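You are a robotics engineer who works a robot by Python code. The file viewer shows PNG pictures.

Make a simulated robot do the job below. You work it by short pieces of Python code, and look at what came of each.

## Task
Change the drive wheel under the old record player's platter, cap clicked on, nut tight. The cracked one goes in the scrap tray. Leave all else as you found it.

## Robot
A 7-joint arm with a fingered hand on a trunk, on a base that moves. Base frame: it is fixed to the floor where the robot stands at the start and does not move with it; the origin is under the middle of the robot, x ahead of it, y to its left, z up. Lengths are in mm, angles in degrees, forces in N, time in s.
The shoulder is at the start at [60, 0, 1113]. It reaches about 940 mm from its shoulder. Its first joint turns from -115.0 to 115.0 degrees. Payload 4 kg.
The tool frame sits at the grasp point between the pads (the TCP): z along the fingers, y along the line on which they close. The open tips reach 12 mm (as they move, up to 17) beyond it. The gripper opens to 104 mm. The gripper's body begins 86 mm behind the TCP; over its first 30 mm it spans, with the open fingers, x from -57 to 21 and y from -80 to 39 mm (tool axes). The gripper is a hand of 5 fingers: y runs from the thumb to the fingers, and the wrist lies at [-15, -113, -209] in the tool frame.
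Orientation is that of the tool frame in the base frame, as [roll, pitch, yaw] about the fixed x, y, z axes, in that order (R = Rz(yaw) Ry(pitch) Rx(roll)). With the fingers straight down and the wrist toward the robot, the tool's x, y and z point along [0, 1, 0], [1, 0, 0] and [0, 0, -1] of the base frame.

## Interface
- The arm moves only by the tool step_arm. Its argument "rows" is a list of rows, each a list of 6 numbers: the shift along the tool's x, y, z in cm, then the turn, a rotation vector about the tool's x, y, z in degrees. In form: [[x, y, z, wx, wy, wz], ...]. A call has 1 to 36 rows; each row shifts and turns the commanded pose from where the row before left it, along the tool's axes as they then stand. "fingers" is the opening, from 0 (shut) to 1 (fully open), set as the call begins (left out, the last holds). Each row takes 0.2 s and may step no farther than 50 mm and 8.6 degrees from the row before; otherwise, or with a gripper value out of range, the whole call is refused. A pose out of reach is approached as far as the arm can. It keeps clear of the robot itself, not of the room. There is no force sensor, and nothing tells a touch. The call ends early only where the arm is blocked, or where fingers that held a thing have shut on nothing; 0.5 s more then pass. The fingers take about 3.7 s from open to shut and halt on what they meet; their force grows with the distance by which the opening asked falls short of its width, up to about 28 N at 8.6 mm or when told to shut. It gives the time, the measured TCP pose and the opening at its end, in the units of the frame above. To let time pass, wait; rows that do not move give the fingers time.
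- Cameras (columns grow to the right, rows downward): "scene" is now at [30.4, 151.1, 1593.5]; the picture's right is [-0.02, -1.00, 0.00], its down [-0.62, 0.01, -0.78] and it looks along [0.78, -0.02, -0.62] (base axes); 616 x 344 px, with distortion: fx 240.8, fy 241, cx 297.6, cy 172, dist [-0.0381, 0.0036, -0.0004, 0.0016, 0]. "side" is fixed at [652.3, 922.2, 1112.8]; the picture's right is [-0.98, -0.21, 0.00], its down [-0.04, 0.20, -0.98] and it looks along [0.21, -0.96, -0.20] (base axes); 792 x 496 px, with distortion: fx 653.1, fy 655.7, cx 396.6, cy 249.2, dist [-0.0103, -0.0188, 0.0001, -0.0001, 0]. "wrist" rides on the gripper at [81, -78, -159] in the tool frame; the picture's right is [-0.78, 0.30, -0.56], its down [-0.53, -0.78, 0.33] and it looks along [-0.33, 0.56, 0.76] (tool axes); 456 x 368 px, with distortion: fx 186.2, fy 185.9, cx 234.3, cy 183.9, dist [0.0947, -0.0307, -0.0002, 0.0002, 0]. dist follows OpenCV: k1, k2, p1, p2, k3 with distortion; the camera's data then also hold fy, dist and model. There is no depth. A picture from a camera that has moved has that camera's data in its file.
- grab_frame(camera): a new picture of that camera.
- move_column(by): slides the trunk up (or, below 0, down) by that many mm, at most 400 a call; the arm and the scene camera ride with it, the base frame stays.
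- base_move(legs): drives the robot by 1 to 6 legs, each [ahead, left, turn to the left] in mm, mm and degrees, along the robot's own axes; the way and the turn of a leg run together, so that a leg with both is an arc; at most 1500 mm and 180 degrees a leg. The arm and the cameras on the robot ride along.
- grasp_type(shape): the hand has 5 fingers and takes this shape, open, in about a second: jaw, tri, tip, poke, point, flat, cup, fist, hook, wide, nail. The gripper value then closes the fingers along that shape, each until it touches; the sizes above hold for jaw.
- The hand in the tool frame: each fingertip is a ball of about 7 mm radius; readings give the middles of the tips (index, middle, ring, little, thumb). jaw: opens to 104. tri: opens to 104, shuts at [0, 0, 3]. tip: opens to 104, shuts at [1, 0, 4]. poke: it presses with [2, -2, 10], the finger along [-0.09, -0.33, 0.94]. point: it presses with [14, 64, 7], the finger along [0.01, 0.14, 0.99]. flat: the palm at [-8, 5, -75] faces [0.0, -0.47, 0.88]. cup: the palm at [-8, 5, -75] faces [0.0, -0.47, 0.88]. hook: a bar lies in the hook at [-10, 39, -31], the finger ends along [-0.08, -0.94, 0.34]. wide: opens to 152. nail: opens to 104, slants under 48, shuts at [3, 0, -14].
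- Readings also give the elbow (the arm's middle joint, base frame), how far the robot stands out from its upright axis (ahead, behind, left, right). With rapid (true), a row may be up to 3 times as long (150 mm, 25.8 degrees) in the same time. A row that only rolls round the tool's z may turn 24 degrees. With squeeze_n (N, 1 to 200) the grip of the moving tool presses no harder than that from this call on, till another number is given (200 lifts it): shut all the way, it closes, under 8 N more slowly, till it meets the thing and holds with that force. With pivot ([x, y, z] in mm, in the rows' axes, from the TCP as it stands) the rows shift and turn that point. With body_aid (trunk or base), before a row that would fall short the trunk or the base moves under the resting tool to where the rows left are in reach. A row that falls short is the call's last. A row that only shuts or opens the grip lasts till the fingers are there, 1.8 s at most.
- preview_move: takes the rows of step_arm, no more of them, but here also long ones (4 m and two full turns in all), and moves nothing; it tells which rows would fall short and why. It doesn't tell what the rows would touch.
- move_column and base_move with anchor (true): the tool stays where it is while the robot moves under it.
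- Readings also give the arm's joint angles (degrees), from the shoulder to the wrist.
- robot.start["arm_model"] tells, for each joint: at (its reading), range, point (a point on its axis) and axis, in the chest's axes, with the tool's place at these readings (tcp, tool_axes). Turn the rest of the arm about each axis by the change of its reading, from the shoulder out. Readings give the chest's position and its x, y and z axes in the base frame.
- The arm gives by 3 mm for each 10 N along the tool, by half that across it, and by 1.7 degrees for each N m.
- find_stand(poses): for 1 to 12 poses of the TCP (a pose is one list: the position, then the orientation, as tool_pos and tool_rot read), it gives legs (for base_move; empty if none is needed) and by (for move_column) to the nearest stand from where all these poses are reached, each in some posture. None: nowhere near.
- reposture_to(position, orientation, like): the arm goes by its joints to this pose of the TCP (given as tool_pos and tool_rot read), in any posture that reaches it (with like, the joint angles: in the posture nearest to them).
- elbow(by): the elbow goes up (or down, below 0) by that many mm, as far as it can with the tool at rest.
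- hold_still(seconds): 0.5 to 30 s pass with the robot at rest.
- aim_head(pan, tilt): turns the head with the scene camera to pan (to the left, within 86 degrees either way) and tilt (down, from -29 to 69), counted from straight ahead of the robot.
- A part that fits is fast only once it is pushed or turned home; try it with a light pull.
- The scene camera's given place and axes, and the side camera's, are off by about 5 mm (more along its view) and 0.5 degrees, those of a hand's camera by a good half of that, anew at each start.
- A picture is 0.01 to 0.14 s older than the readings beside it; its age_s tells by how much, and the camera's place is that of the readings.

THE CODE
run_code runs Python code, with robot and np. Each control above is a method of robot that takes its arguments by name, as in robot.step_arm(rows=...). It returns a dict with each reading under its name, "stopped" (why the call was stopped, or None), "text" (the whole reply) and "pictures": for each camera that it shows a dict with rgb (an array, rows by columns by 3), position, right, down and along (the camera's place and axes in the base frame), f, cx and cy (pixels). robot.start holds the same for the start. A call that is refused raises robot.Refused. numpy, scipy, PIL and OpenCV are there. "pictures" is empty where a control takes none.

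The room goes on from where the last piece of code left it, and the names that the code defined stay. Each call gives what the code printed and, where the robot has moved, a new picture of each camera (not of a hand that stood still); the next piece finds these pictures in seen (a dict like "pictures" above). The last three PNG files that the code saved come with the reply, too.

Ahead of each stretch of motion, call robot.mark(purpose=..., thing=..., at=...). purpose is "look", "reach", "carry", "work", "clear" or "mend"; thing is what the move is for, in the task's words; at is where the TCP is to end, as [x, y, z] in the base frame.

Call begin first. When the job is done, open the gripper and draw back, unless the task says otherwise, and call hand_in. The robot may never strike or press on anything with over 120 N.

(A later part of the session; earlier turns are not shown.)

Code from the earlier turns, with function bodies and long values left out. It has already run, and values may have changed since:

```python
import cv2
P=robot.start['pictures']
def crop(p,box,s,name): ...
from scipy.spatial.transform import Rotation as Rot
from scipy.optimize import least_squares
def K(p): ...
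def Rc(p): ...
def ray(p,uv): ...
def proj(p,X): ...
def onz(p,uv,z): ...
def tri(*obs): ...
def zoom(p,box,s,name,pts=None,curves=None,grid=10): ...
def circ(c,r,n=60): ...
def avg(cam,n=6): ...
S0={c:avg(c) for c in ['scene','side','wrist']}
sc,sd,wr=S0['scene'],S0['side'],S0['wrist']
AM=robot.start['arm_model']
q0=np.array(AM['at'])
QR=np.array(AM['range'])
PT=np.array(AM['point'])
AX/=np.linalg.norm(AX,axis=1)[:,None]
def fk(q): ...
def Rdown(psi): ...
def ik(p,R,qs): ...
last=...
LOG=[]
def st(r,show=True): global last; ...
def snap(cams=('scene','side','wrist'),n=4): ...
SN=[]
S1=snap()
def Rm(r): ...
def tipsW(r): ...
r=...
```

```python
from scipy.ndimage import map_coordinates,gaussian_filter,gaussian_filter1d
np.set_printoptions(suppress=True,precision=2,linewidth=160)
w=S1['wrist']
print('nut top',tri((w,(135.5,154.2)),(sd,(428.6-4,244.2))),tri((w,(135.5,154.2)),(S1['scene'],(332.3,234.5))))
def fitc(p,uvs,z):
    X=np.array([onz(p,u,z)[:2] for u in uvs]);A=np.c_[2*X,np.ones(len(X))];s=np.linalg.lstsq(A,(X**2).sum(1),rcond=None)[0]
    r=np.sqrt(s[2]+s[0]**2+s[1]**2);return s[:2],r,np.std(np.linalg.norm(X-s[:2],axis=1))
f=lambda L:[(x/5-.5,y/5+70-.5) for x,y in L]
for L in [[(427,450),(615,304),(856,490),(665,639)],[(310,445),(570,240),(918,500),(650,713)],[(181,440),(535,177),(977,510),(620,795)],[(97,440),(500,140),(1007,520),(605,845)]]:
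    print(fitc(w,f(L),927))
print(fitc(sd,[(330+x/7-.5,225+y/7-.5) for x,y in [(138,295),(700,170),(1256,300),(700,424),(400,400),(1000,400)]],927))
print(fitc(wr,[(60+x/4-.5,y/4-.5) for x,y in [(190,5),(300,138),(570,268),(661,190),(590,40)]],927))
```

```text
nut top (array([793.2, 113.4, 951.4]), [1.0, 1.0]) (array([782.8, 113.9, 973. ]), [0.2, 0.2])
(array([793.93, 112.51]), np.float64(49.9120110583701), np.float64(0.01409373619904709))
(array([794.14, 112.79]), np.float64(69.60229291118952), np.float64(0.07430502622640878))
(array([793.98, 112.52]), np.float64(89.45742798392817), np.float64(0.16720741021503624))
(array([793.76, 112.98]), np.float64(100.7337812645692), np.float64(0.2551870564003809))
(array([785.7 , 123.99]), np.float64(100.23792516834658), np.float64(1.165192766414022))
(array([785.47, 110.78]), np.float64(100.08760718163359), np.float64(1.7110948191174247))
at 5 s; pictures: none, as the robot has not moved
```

```python
CMD={'p':np.array([710.0,16.9,1036.6]),'R':Rdown(-18.15)}
from scipy.spatial.transform import Slerp
def mkrows(way,step=30,rot=8,p=None,R=None):
    p=CMD['p'].copy() if p is None else p;R=CMD['R'].copy() if R is None else R;rows=[]
    for wpt in way:
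        tp=np.array(wpt[0],float);tR=wpt[1]
        if tR is None: tR=R
        elif np.isscalar(tR): tR=Rdown(tR)
        s=wpt[2] if len(wpt)>2 else step
        rv=Rot.from_matrix(R.T@tR).as_rotvec()
        n=int(max(1,np.ceil(np.linalg.norm(tp-p)/s-1e-6),np.ceil(np.degrees(np.linalg.norm(rv))/rot-1e-6)))
        d=(tp-p)/n;dR=Rot.from_rotvec(rv/n).as_matrix()
        for i in range(n):
            rows.append([float(round(x,5)) for x in np.r_[R.T@d/10,np.degrees(rv/n)]]);R=R@dR;p=p+d
    return rows,p,R
def go(way,step=30,rot=8,show=True,pad=0,**kw):
    rows,p,R=mkrows(way,step,rot)
    r=robot.step_arm(rows=rows+[[0]*6]*pad,**kw);CMD['p']=p;CMD['R']=R;r['cmd']=(p.copy(),R.copy());st(r,show)
    if show: print(' cmd',p.round(1),'err',(np.array(r['tool_pos'])-p).round(1),np.degrees(Rot.from_matrix(Rm(r)@R.T).as_rotvec()).round(2))
    if r['stopped'] or 'short' in r['text']: print(r['text'])
    return r
def pv(way,**kw):
    rows,p,R=mkrows(way,300,30); print(robot.preview_move(rows=rows)['text'])
pv([([793,112,990],-123),([793,112,949],None),([793,112,949],-18),([793,112,949],90)])
```

```text
every row is in reach
fingertips at the last pose, as now bent (base frame): [[784.0, 171.0, 947.0], [801.0, 172.0, 946.0], [817.0, 105.0, 1000.0], [829.0, 104.0, 1006.0], [792.0, 53.0, 948.0]]
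at 5 s; pictures: scene, wrist, side
```

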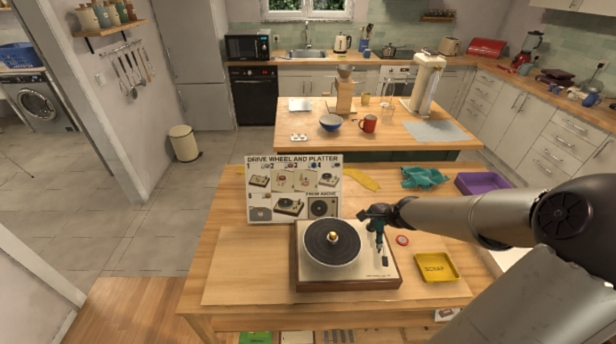

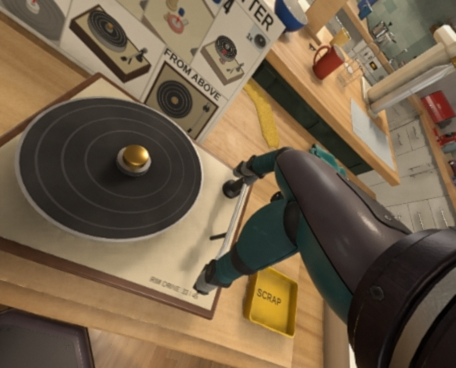

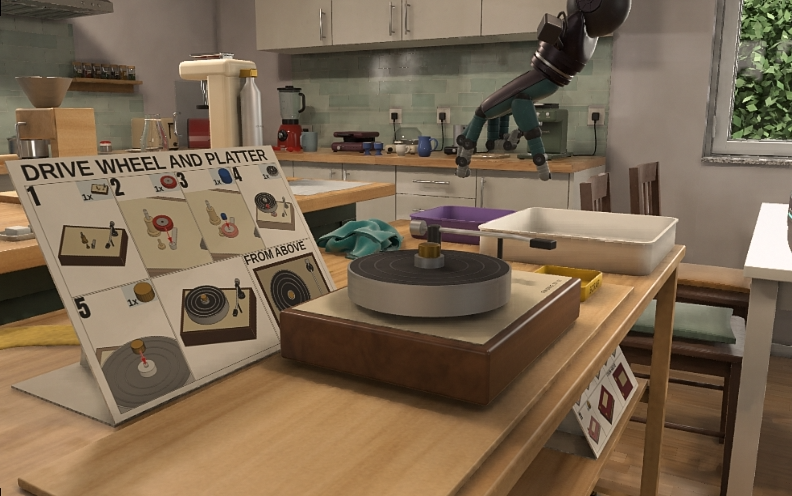

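```python
robot.mark(purpose='reach',thing='nut',at=[793,112,952])
go([([793,112,982],-123)],fingers=0.45)
S2=snap()
zoom(S2['wrist'],(90,90,370,350),5,'a.png',pts=proj(S2['wrist'],tipsW(last)),curves=[proj(S2['wrist'],circ([794,113,925.5],r)) for r in (50,70,90)])
zoom(S2['side'],(370,170,500,280),9,'b.png',pts=proj(S2['side'],tipsW(last)))
```

```text
{'stopped': None, 'time': 9.4, 'tool_pos': [791.8, 112.7, 984.1], 'tool_rot': [179.9, 0.1, -33.0], 'width': 46.2, 'joint angles': [-43.7, 55.1, -45.7, 84.2, 2.5, 67.5, 111.5]} 
 tips [[8.7, 29.7, 4.3], [-9.0, 31.1, 4.0], [-24.8, -7.3, -55.3], [-36.0, -7.8, -61.6], [0.0, -30.5, 2.5]]
 cmd [793. 112. 982.] err [-1.2  0.7  2.1] [-0.03  0.14  0.  ]
at 9 s; pictures: scene, wrist, side, a.png, b.png
```

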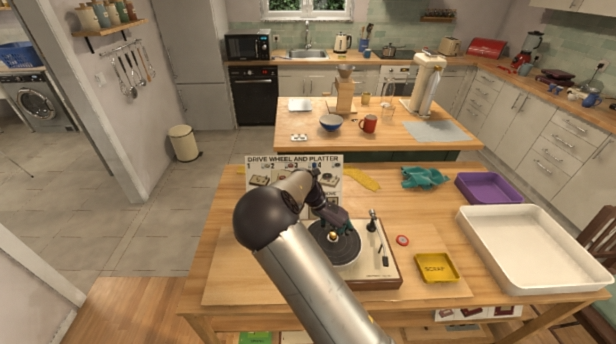

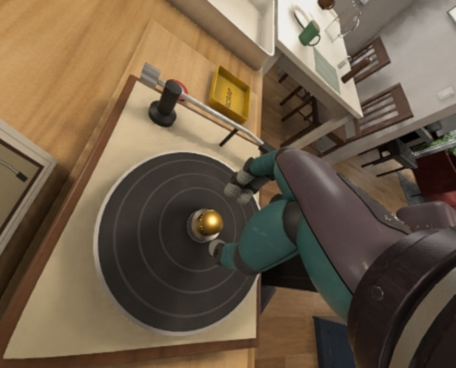

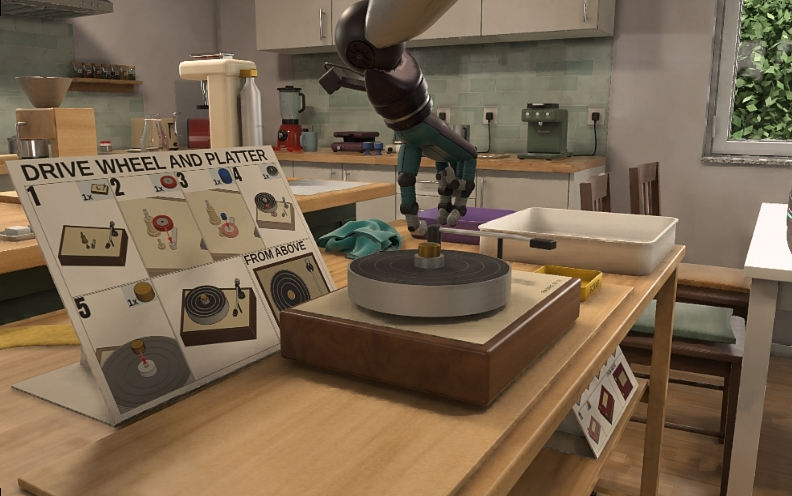

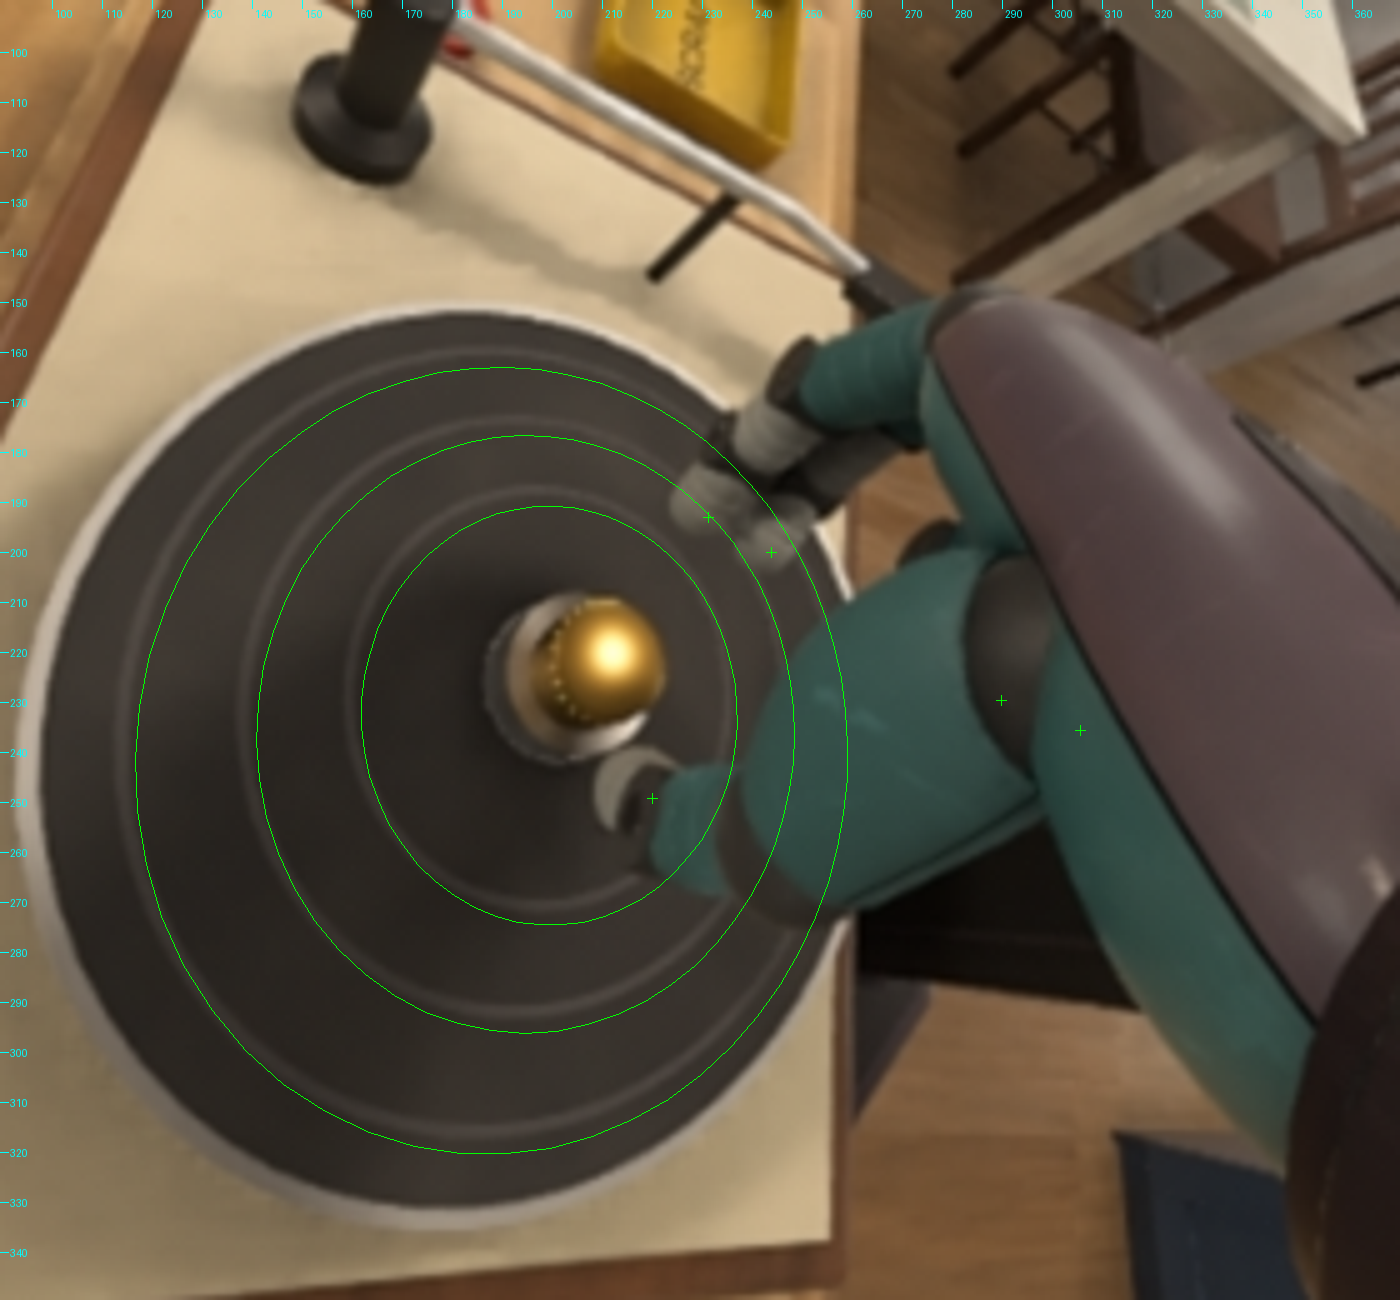

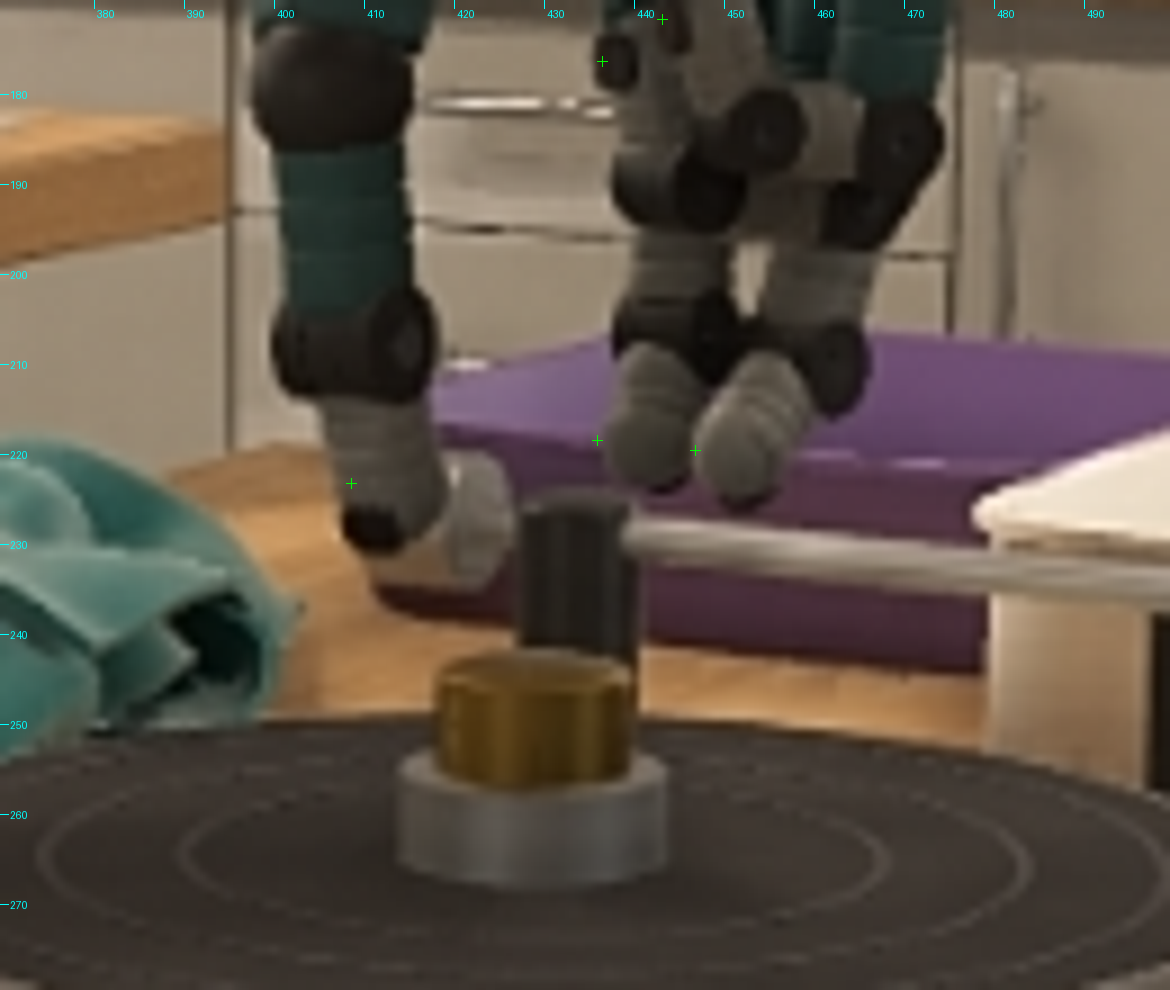

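```python
def corr(p,c):
    q=dict(p);R=Rc(p);q['position']=np.array(p['position'])+R.T@c[:3]
    R2=Rot.from_rotvec(np.radians(c[3:6])).as_matrix()@R;q['right'],q['down'],q['along']=R2
    if len(c)>6: q['f']=p['f']*(1+c[6]/100);q['fy']=p['fy']*(1+c[6]/100)
    return q
def ridges(p,c,radii=(50,70,90),W=5,thr=3.):
    rgb=p['rgb'].astype(float);g=gaussian_filter(rgb.mean(2),0.6);out=[]
    for k,r in enumerate(radii):
        for t in np.radians(np.arange(0,360,6)):
            rr=np.linspace(r-W-3,r+W+3,81);X=np.c_[c[0]+rr*np.cos(t),c[1]+rr*np.sin(t),np.full(81,c[2])]
            uv=proj(p,X)
            if uv.min()<2 or uv[:,0].max()>g.shape[1]-3 or uv[:,1].max()>g.shape[0]-3: continue
            v=map_coordinates(g,[uv[:,1],uv[:,0]],order=3,prefilter=False)
            if v.max()>110 or v.max()-v.min()>28: continue
            px=rgb[uv[:,1].round().astype(int),uv[:,0].round().astype(int)]
            if (px[:,1]-px[:,0]).max()>4: continue
            v=v-np.linspace(v[0],v[-1],81);i=v.argmax()
            if 12<i<68 and v[i]>thr and v.min()>-3: out.append((k,uv[i]))
    return out
def ringfit(p,rp,z,radii=(50,70,90)):
    rays=[ray(p,u) for k,u in rp];o=rays[0][0];D=np.array([d for _,d in rays]);rr=np.array([radii[k] for k,u in rp])
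    def f(x):
        X=o+D*((x[2]-o[2])/D[:,2])[:,None];return np.linalg.norm(X[:,:2]-x[:2],axis=1)-rr
    X=o+D*((z-o[2])/D[:,2])[:,None]
    s=least_squares(f,np.r_[X[:,:2].mean(0),z],loss='soft_l1',f_scale=.3);return s.x,s.fun
def getrings(p,c):
    rp=ridges(p,c);x,e=ringfit(p,rp,c[2]);rp=ridges(p,x,W=2.5);x,e=ringfit(p,rp,c[2])
    rp=[a for a,b in zip(rp,e) if abs(b)<.8];print('rings',x,len(rp),e.std());return rp
RINGS={0:getrings(S0['wrist'],[788,112,925.5]),1:getrings(S1['wrist'],[794,113,925.5]),2:getrings(S2['wrist'],[796,107,925.5])}
RS=getrings(S0['side'],[786,122,926.5])
z5=lambda x,y,bx,by,s=5:(bx+x/s-.5,by+y/s-.5)
# observations: (snap idx, cam, name, uv, sigma)
OBS=[(0,'wrist','FR',(199.5,160.8),.6),(1,'wrist','FR',z5(1055,1202,0,70),.5),(0,'side','FR',z5(562,237,460,230),.7),(0,'scene','FR',(349.8,223.5),.5),(1,'scene','FR',z5(847,667,230,145),.5),
(0,'side','FL',z5(113,572,460,230),.6),(0,'scene','FL',(266.2,204.1),.5),(1,'scene','FL',z5(345,682,230,145),.5),(2,'wrist','FL',z5(831,1240,90,90),.5),
(1,'wrist','BL',z5(505,37,0,70),.5),(1,'scene','BL',z5(334,376,230,145),.5),(0,'side','BL',(270+68/3-.5,190+354/3-.5),1),
(0,'wrist','BR',(264,109),.8),(0,'scene','BR',(357.3,180.5),.6),
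(0,'side','nut',(428.6,244.2),.4),(0,'scene','nut',(304.7,177.2),.6),(1,'scene','nut',(332.3,234.3),.6),(1,'wrist','nut',z5(680,424,0,70),.5),(2,'wrist','nut',z5(609,661,90,90),.5)]
TIPS=[(2,'wrist',0,z5(703,501,90,90),1),(2,'wrist',1,z5(769,543,90,90),1),(2,'wrist',4,z5(638,790,90,90),1.5),
(2,'side',0,z5(657,443,370,170,9),.7),(2,'side',1,z5(742,460,370,170,9),.7),(2,'side',4,z5(390,490,370,170,9),1),
(1,'side',4,z5(941,682,440,100,9),1),(1,'side',0,z5(198,653,440,100,9),2)]
print(proj(S1['side'],tipsW(S1['r'])))
def BA(verbose=True):
    names=sorted({o[2] for o in OBS});views=sorted(set(RINGS)|{o[0] for o in OBS if o[1]=='wrist'}|{t[0] for t in TIPS})
    X0=[tri(*[(SN[o[0]][o[1]],o[3]) for o in OBS if o[2]==n])[0] for n in names]
    x0=np.r_[np.zeros(21),794,111,925.5,50,70,90,np.ravel(X0),np.zeros(6*len(views))];nb=27+3*len(names)
    def cam(x,i,c):
        if c=='wrist': k=nb+6*views.index(i);return corr(SN[i][c],x[:7]+np.r_[x[k:k+6],0])
        return corr(SN[i][c],x[7:14] if c=='side' else x[14:21])
    def rr(p,rp,x):
        n=cv2.undistortPointsIter(np.array([[u] for k,u in rp]),K(p),p['dist'],None,None,(3,30,1e-9))[:,0];D=np.c_[n,np.ones(len(n))]@Rc(p);o=p['position']
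        X=o+D*((x[23]-o[2])/D[:,2])[:,None];return np.linalg.norm(X[:,:2]-x[21:23],axis=1)-x[24:27][[k for k,u in rp]]
    def f(x):
        e=[]
        for i,c,n,uv,s in OBS: k=27+3*names.index(n);e.append((proj(cam(x,i,c),x[k:k+3])-uv)/s)
        for i,c,j,uv,s in TIPS: e.append((proj(cam(x,i,c),tipsW(SN[i]['r'])[j])-uv)/s)
        for i,rp in RINGS.items(): e.append(rr(cam(x,i,'wrist'),rp,x)/.5)
        e.append(rr(cam(x,0,'side'),RS,x)/1.)
        e.append(x[:21]/np.array([2,2,3,.25,.25,.25,.3]+[4,4,7,.4,.4,.4,.3]*2));e.append(x[nb:]/np.tile([.5,.5,.5,.08,.08,.08],len(views)))
        return np.concatenate(e)
    s=least_squares(f,x0,loss='soft_l1',x_scale='jac');x=s.x;sg=np.sqrt(np.diag(np.linalg.inv(s.jac.T@s.jac)))
    global CAL;CAL={'wrist':x[:7],'side':x[7:14],'scene':x[14:21]}
    print(CAL);print('platter',x[21:27],sg[21:27])
    for j,n in enumerate(names): print(n,x[27+3*j:30+3*j])
    if verbose: print(s.fun[:2*(len(OBS)+len(TIPS))].round(1));print(x[nb:].reshape(-1,6))
    return x
TIPS=TIPS[:-1]
x=BA()
```

```text
rings [789.56 113.11 927.43] 90 0.2562261751763138
rings [795.06 112.62 924.94] 180 0.14816016804127005
rings [796.21 108.43 925.61] 141 0.3602319791719431
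rings [786.95 112.4  924.91] 74 0.6167797423383582
[[455.79 172.31]
 [460.24 172.46]
 [510.1  134.09]
 [513.87 129.57]
 [538.81 174.92]]
{'wrist': array([ 3.27,  0.53,  0.44,  0.3 ,  0.29, -0.12,  0.12]), 'side': array([-2.28, -1.92, -0.42,  0.11,  0.31,  0.11, -0.01]), 'scene': array([-1.43,  0.82,  2.38,  0.32,  0.15,  0.07,  0.03])}
platter [794.14 110.55 924.56  50.14  70.21  90.26] [0.47 0.53 0.6  0.15 0.21 0.26]
BL [953.38 188.58 879.38]
BR [ 854.9  -132.46  874.33]
FL [709.35 267.54 878.68]
FR [606.11 -53.28 878.18]
nut [794.38 110.65 950.53]
[ 0.2  0.  -0.6 -0.1  0.1 -0.3  0.5  0.3  0.2 -0.2 -0.  -0.   0.2  0.8 -0.9 -0.6  0.1 -0.1 -0.2  0.2  0.5  0.4 -0.7 -0.5  0.2  0.1 -0.4  0.1  0.2  0.5 -0.3
 -0.5 -0.2  0.   1.  -0.5  0.4  0.3 -0.6  1.6 -1.1  0.1  0.4 -0.1 -1.9  0.1  0.2 -1.   1.1 -0.4  0.3  0.1]
[[ 0.19 -0.17 -0.07 -0.02 -0.01 -0.02]
 [ 0.13 -0.08 -0.2   0.01  0.   -0.  ]
 [-0.21  0.31  0.33  0.03  0.02  0.02]]
at 9 s; pictures: none, as the robot has not moved
```

```python
AXS=np.array([794.2,110.6])
def C(S,c): return corr(S[c],CAL[c])
def mount():
    L=[(r,r['pictures']['wrist']) for r in LOG if 'wrist' in r.get('pictures',{})]+[(S['r'],S['wrist']) for S in SN if 'wrist' not in S['r'].get('pictures',{})]+[(robot.start,P['wrist'])]
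    t=np.array([Rm(r).T@(w['position']-r['tool_pos']) for r,w in L]);R=Rot.from_matrix([Rc(w)@Rm(r) for r,w in L]).mean().as_matrix()
    return t.mean(0),R,t.std(0)
def tcpcam(w):
    t,R,_=mount();t=np.clip(t,np.array([81,-78,-159])-.5,np.array([81,-78,-159])+.5);Rt=Rc(w).T@R;return w['position']-Rt@t,Rt
print(mount())
for S in SN: print(tcpcam(S['wrist'])[0],S['r']['tool_pos'])
print(last['text'])
p=C(S0,'side')
zoom(p,(400,225,460,280),16,'a.png',curves=[proj(p,circ([*AXS,z],r)) for z,r in [(950.5,14),(936.6,14),(936.6,19.5),(924.6,19.5)]])
zoom(p,(330,225,530,335),7,'b.png',curves=[proj(p,circ([*AXS,z],r)) for z,r in [(923,105),(885,105)]])
```

```text
(array([  80.86,  -78.21, -158.9 ]), array([[-0.78,  0.29, -0.56],
       [-0.53, -0.78,  0.33],
       [-0.33,  0.56,  0.76]]), array([0.64, 1.06, 0.42]))
[497.99 -92.39 977.01] [499.2, -91.9, 977.5]
[ 709.98   17.11 1036.94] [710.0, 16.9, 1036.6]
[791.35 111.46 984.26] [791.8, 112.7, 984.1]
time: 9.4
tool_pos: [791.8, 112.7, 984.1]
tool_rot: [179.9, 0.1, -33.0]
width: 46.2
shape: tri
fingertips: [[8.7, 29.7, 4.3], [-9.0, 31.1, 4.0], [-24.8, -7.3, -55.3], [-36.0, -7.8, -61.6], [0.0, -30.5, 2.5]]
joint angles: [-43.7, 55.1, -45.7, 84.2, 2.5, 67.5, 111.5]
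elbow: [580.3, 365.7, 1373.0]
joints allow a turn about the tool's z of: [90.0, -110.0]
trunk travel left (down, up): [-753.0, 237.0]
robot x, y, heading: [264.5, 260.2, -18.2]
stands out: [613.0, 276.0, 276.0, 276.0]
chest position: [267.1, 262.0, 1173.9]
chest axes: [[0.9502, -0.3116, -0.0016], [0.3116, 0.9502, -0.0014], [0.002, 0.0008, 1.0]]
head pan, tilt: [-1.2, 38.5]
at 9 s; pictures: a.png, b.png
```

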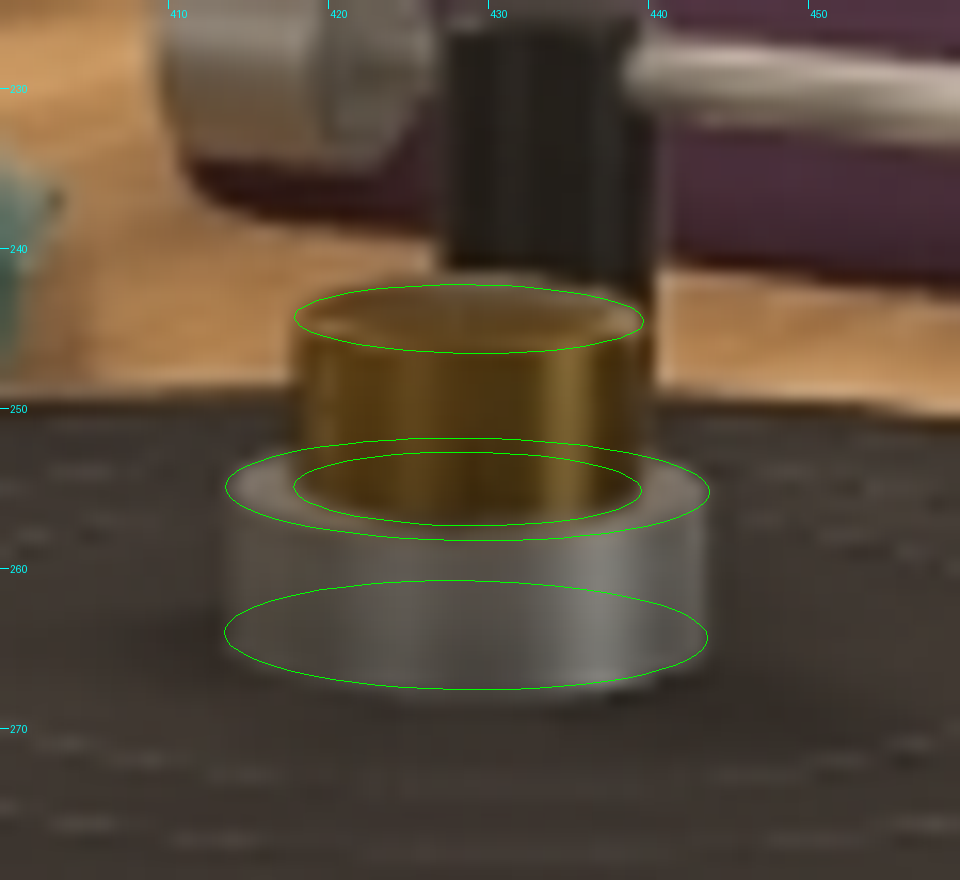

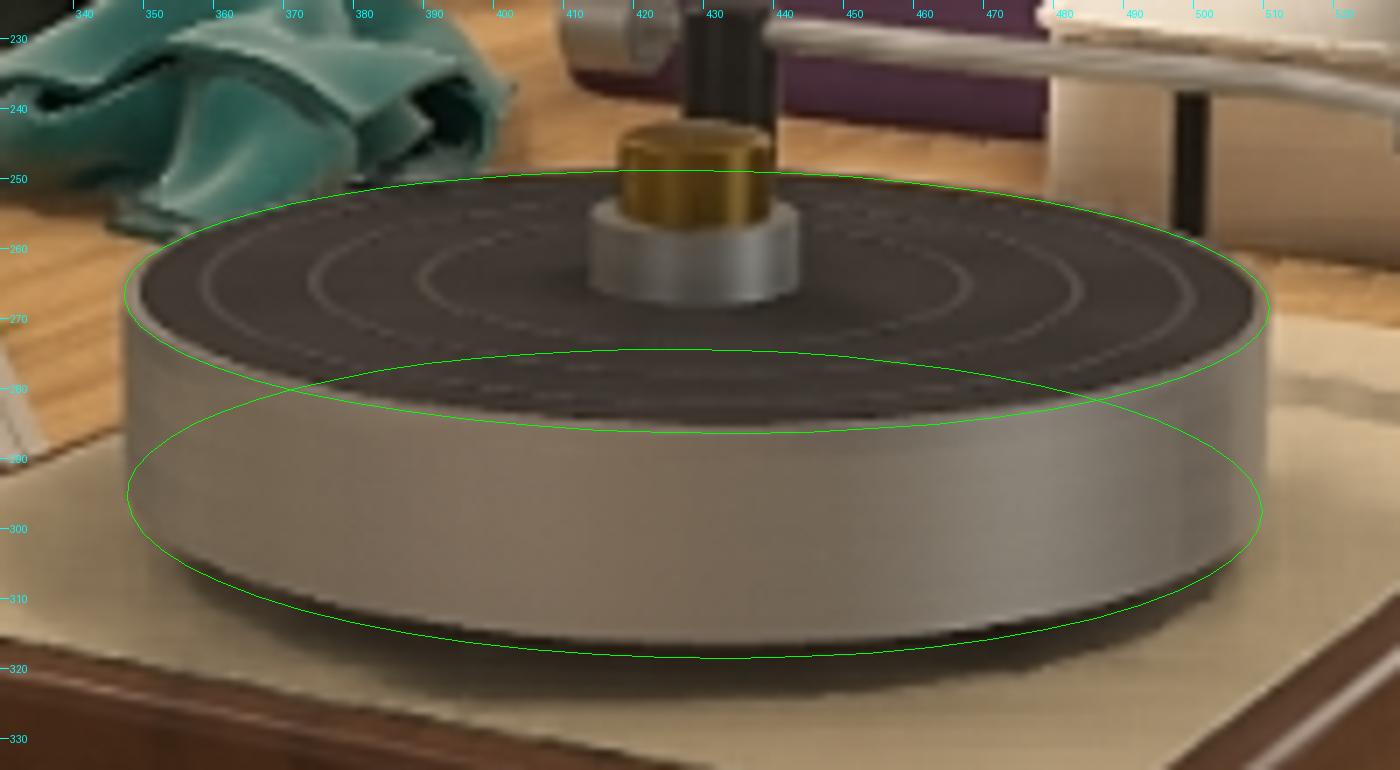

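```python
def here():
    w=last['pictures']['wrist'] if 'wrist' in last.get('pictures',{}) else avg('wrist',1)
    return tcpcam(w)
def sync():
    CMD['p']=here()[0].copy()
def at(c,z,psi,off=(0,1.2)):
    return np.array([c[0],c[1],z])-Rdown(psi)@np.array([off[0],off[1],0])
sync()
go([(at(AXS,949,-123),-123)],step=12,fingers=0.38)
print(here()[0])
```

```text
{'stopped': None, 'time': 10.5, 'tool_pos': [794.2, 112.1, 946.7], 'tool_rot': [179.9, 0.1, -33.0], 'width': 38.2, 'joint angles': [-42.6, 59.2, -43.9, 83.6, 4.0, 64.4, 112.8]} 
 tips [[9.1, 27.1, 3.5], [-9.0, 26.6, 4.2], [-24.8, -7.3, -55.3], [-35.6, -7.6, -60.4], [-1.3, -28.2, 2.7]]
 cmd [794.9 111.6 949. ] err [-0.7  0.5 -2.3] [-0.03  0.14  0.  ]
[795.46 111.61 946.55]
at 10 s; pictures: scene, wrist, side
```

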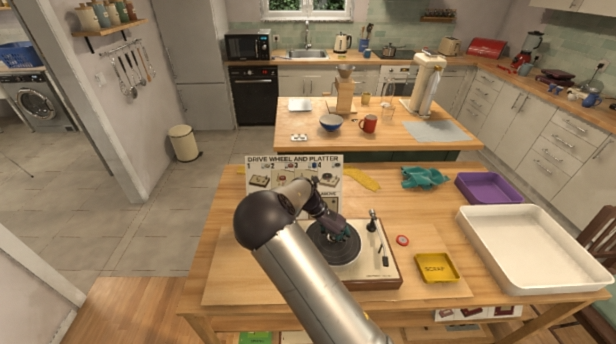

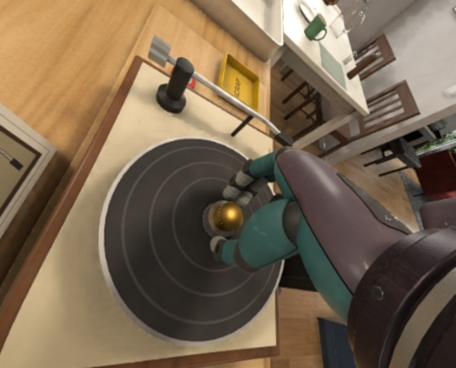

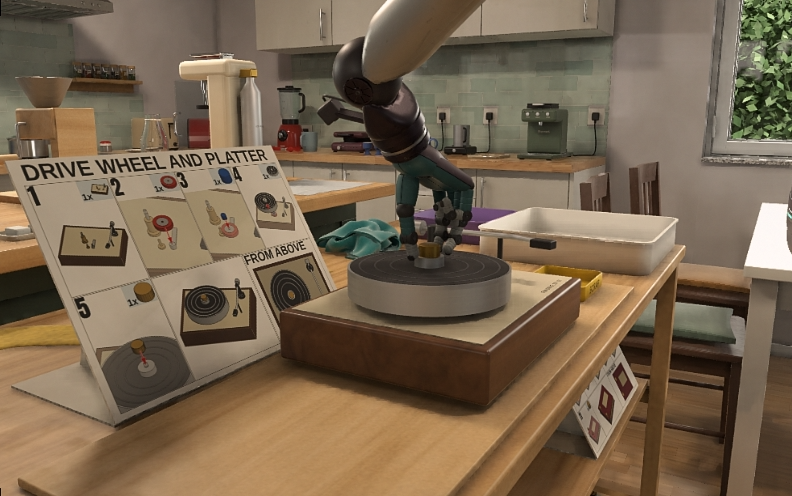

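```python
S3=snap()
sync()
go([(at(AXS,949,-123),-123)],fingers=0.0,pad=5)
print(here()[0]);S4=snap()
def look(S,c=None,ws=70,ss=45,curves=()):
    c=tcpcam(S['wrist'])[0] if c is None else c
    for cam,h,nm in (('wrist',ws,'a.png'),('side',ss,'b.png')):
        p=C(S,cam);u,v=proj(p,c).round().astype(int)
        zoom(p,(u-h,v-h,u+h,v+h),int(1000/(2*h)),nm,curves=[proj(p,k) for k in curves])
look(S4)
```

```text
{'stopped': None, 'time': 12.3, 'tool_pos': [795.4, 112.3, 950.7], 'tool_rot': [179.6, 0.3, -33.1], 'width': 16.6, 'joint angles': [-42.7, 59.0, -44.1, 83.5, 3.9, 64.8, 112.8]} 
 tips [[10.6, 16.0, 4.0], [-9.7, 17.2, 4.4], [-24.7, -7.3, -64.4], [-35.1, -8.4, -68.9], [-1.0, -15.2, 3.3]]
 cmd [794.9 111.6 949. ] err [0.5 0.7 1.7] [-0.17  0.47 -0.1 ]
[794.06 112.26 950.37]
at 12 s; pictures: scene, wrist, side, a.png, b.png
```

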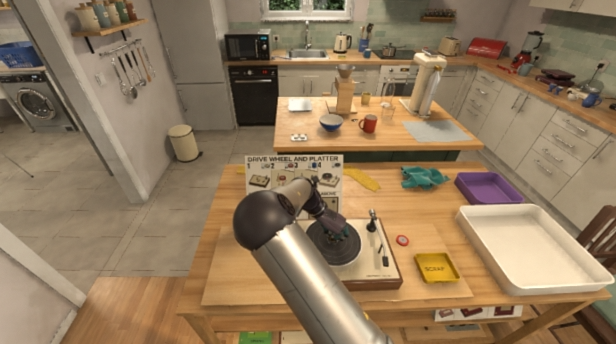

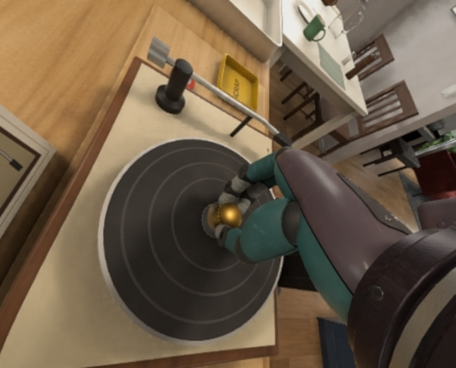

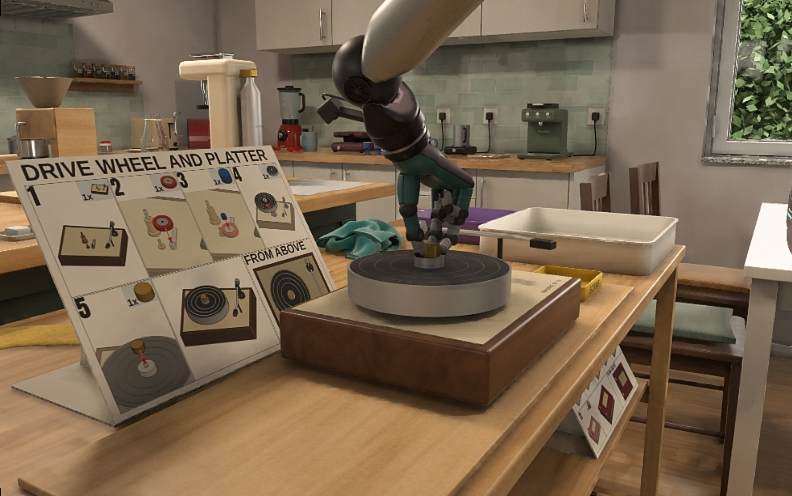

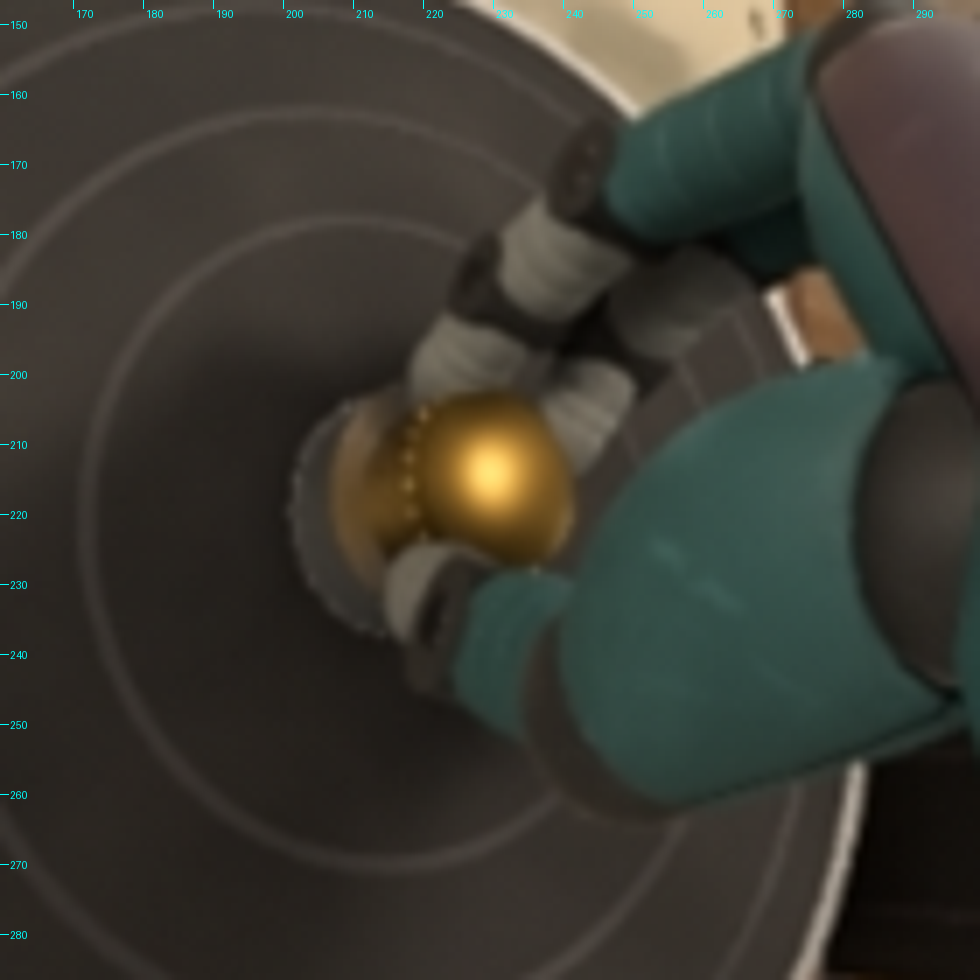

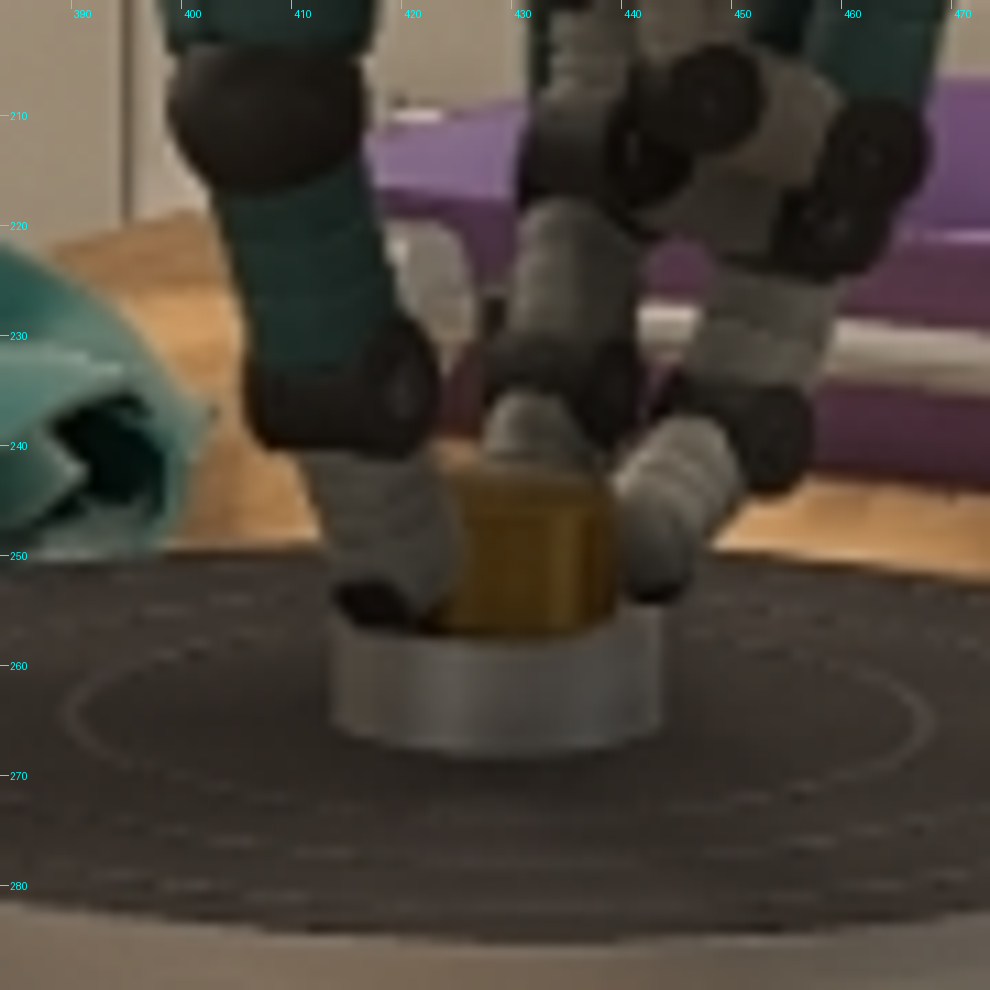

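```python
def psi_now(): 
    y=CMD['R'][:,1];return np.degrees(np.arctan2(y[1],y[0]))
def arc(c,dpsi,dz=0,per=8,p=None,R=None):
    p=CMD['p'] if p is None else p;R=CMD['R'] if R is None else R
    n=int(np.ceil(abs(dpsi)/per));c3=np.array([c[0],c[1],0]);W=[]
    for i in range(1,n+1):
        Z=Rot.from_euler('z',dpsi*i/n,degrees=True).as_matrix();W.append((c3+Z@(p-c3)+[0,0,dz*i/n],Z@R))
    return W
robot.mark(purpose='work',thing='nut',at=[794,110,951])
go(arc(AXS,210,1.0),rot=8.5)
print(here()[0]);S5=snap();look(S5,curves=[circ([*AXS,950.6],14),circ([*AXS,936.6],19.5),circ([*AXS,924.6],50)])
print(last['text'])
```

```text
{'stopped': None, 'time': 18.2, 'tool_pos': [794.0, 108.9, 950.9], 'tool_rot': [179.7, 0.1, 176.9], 'width': 16.5, 'joint angles': [6.5, 51.8, -4.5, 79.3, -140.7, -71.8, 44.7]} 
 tips [[8.9, 16.1, 4.9], [-9.7, 17.2, 4.4], [-24.7, -4.0, -66.1], [-36.7, -5.7, -70.8], [0.0, -15.8, 3.0]]
 cmd [794.1 109.4 950. ] err [-0.1 -0.5  0.9] [ 0.29 -0.12 -0.1 ]
[794.27 106.77 949.71]
time: 18.2
tool_pos: [794.0, 108.9, 950.9]
tool_rot: [179.7, 0.1, 176.9]
width: 16.5
shape: tri
fingertips: [[8.9, 16.1, 4.9], [-9.7, 17.2, 4.4], [-24.7, -4.0, -66.1], [-36.7, -5.7, -70.8], [0.0, -15.8, 3.0]]
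joint angles: [6.5, 51.8, -4.5, 79.3, -140.7, -71.8, 44.7]
elbow: [570.0, 129.6, 1387.6]
joints allow a turn about the tool's z of: [300.0, -240.0]
trunk travel left (down, up): [-753.0, 237.0]
robot x, y, heading: [264.5, 260.3, -18.2]
stands out: [653.0, 276.0, 276.0, 276.0]
chest position: [267.2, 260.8, 1173.1]
chest axes: [[0.9502, -0.3115, -0.0024], [0.3115, 0.9502, -0.0008], [0.0025, 0.0, 1.0]]
head pan, tilt: [-1.2, 38.5]
at 18 s; pictures: scene, wrist, side, a.png, b.png
```

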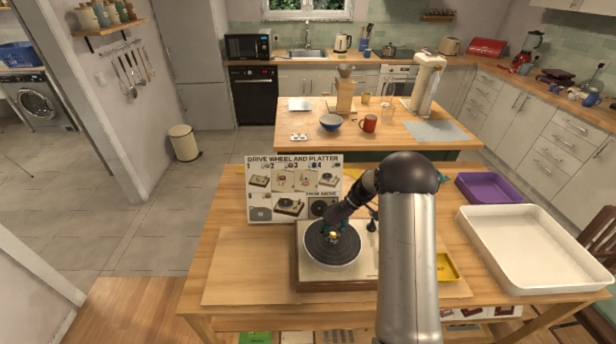

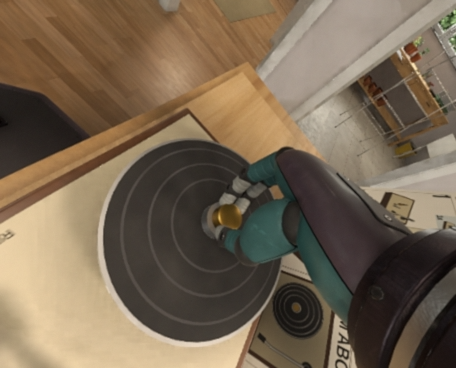

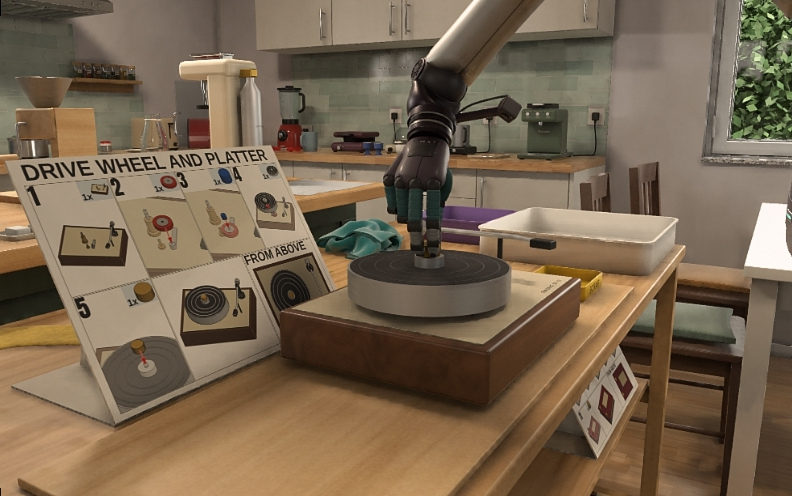

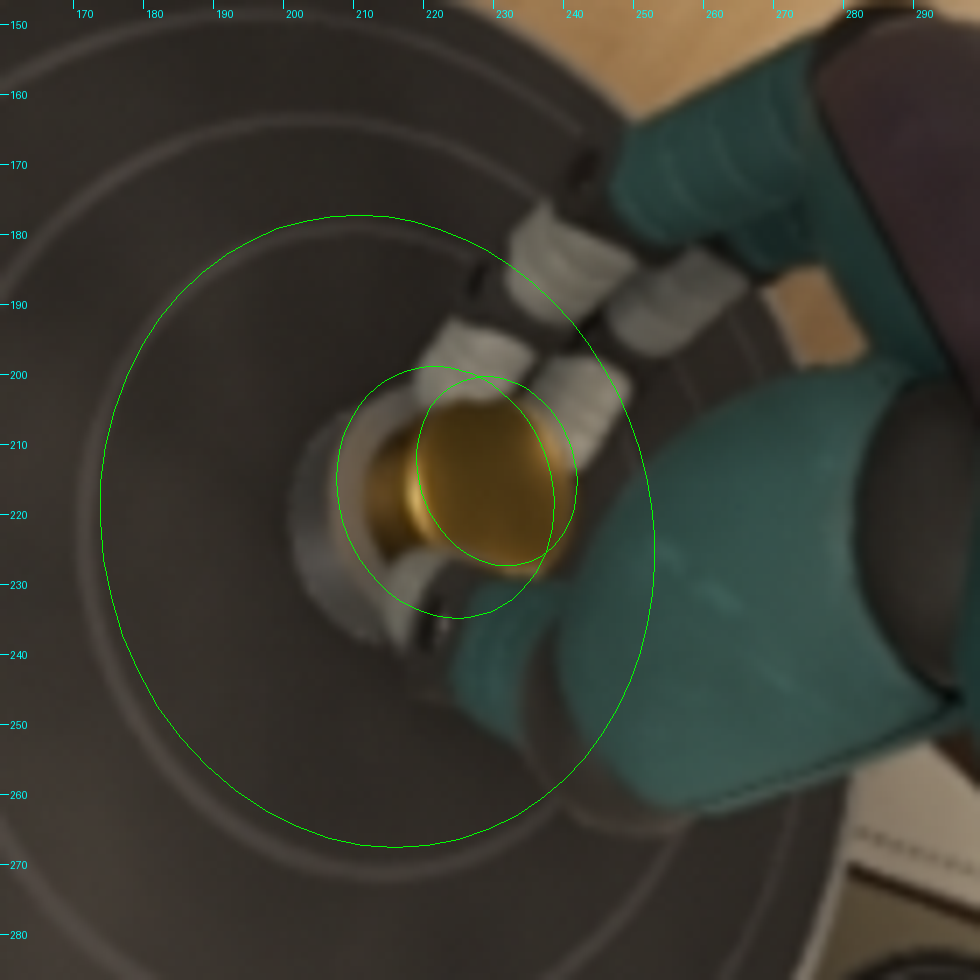

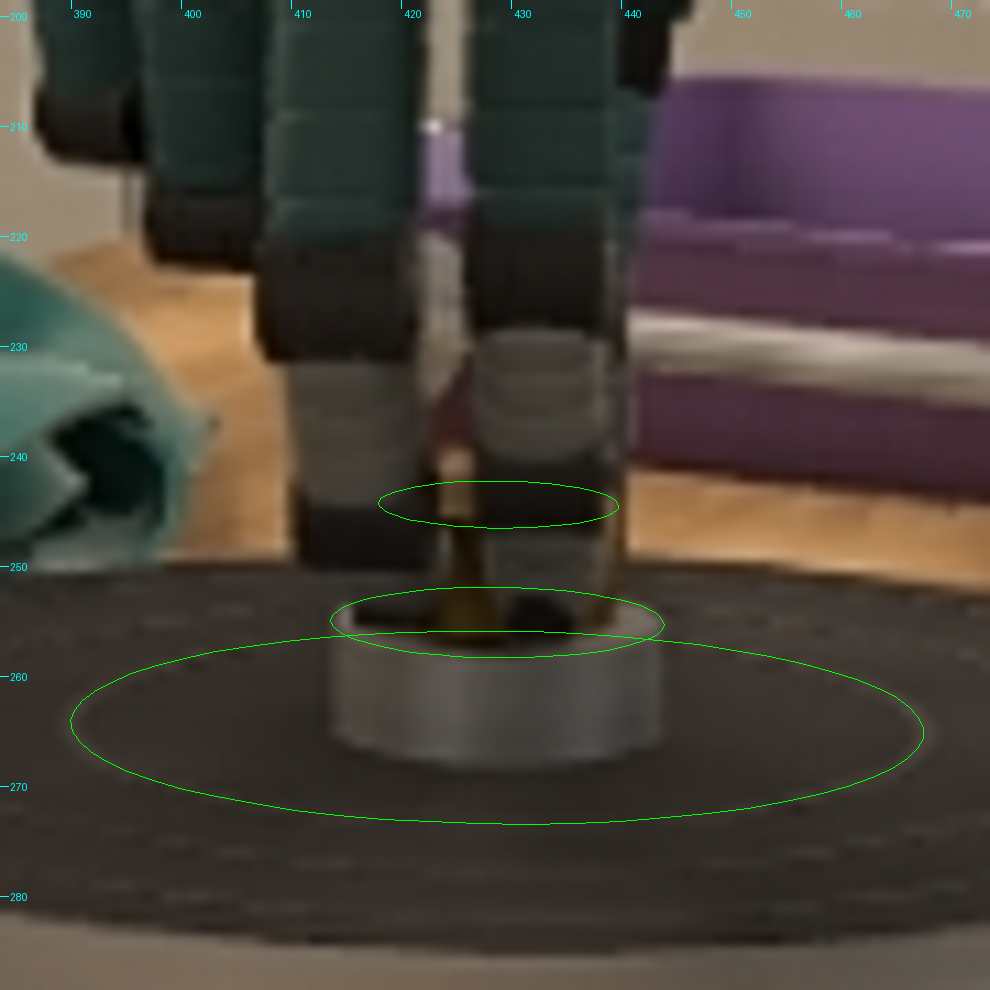

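```python
for i in (3,4,5): RINGS[i]=getrings(C(SN[i],'wrist'),[*AXS,924.6])
MT,MR,_=mount()
def toolcam():
    p=dict(S1['wrist']);p['position']=MT.copy();p['right'],p['down'],p['along']=MR;return p
def camat(S,pos,R):
    p=dict(S['wrist']);p['position']=pos+R@MT;p['right'],p['down'],p['along']=MR@R.T;return p
raw={1:([710,16.9,1036.6],-18.15),2:([793,112,982],-123),3:([796.5,112.15,946.7],-123),4:([795.9,112.15,949.2],-123),5:([795.2,109.95,950.2],87)}
for i,(pp,ps) in raw.items():
    print(i,ringfit(corr(camat(SN[i],np.array(pp),Rdown(ps)),CAL['wrist']),RINGS[i],924.6)[0], ringfit(corr(camat(SN[i],np.array(SN[i]['r']['tool_pos']),Rm(SN[i]['r'])),CAL['wrist']),RINGS[i],924.6)[0])
pv(arc(AXS,255,1,per=10))
print(tri((C(S1,'scene'),(244,155.5)),(C(S1,'side'),(5,161))),tri((C(S1,'scene'),(342.5,154)),(C(S1,'side'),(271,145))))
```

```text
rings [795.68 110.34 924.87] 124 0.30321878780700257
rings [794.81 110.67 926.87] 129 0.1801382394829133
rings [793.34 106.98 925.29] 127 0.3951676767521933
1 [793.64 110.15 924.37] [793.56 110.15 924.17]
2 [796.56 111.04 923.03] [795.23 111.71 925.21]
3 [796.98 111.08 924.6 ] [794.64 111.02 924.67]
4 [796.65 110.85 925.23] [796.02 110.91 926.96]
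5 [794.36 109.68 925.51] [793.15 108.78 926.36]
would fall short: row 25, 26 (row 25: joint 5, 7 at its end (1 is at the shoulder); short by 1.0 mm and 4.0 degrees; another posture of the arm reaches the last pose; with body_aid the robot looks for a place from which the rows are in reach)
fingertips at the last pose, as now bent (base frame): [[811.0, 115.0, 947.0], [806.0, 98.0, 947.0], [781.0, 88.0, 1017.0], [776.0, 78.0, 1022.0], [778.0, 117.0, 948.0]]
(array([1211.9,  336.4, 1065.3]), [0.9, 0.9]) (array([1082.1,  -64.2, 1065.4]), [0.1, 0.1])
at 18 s; pictures: scene, wrist, side
```

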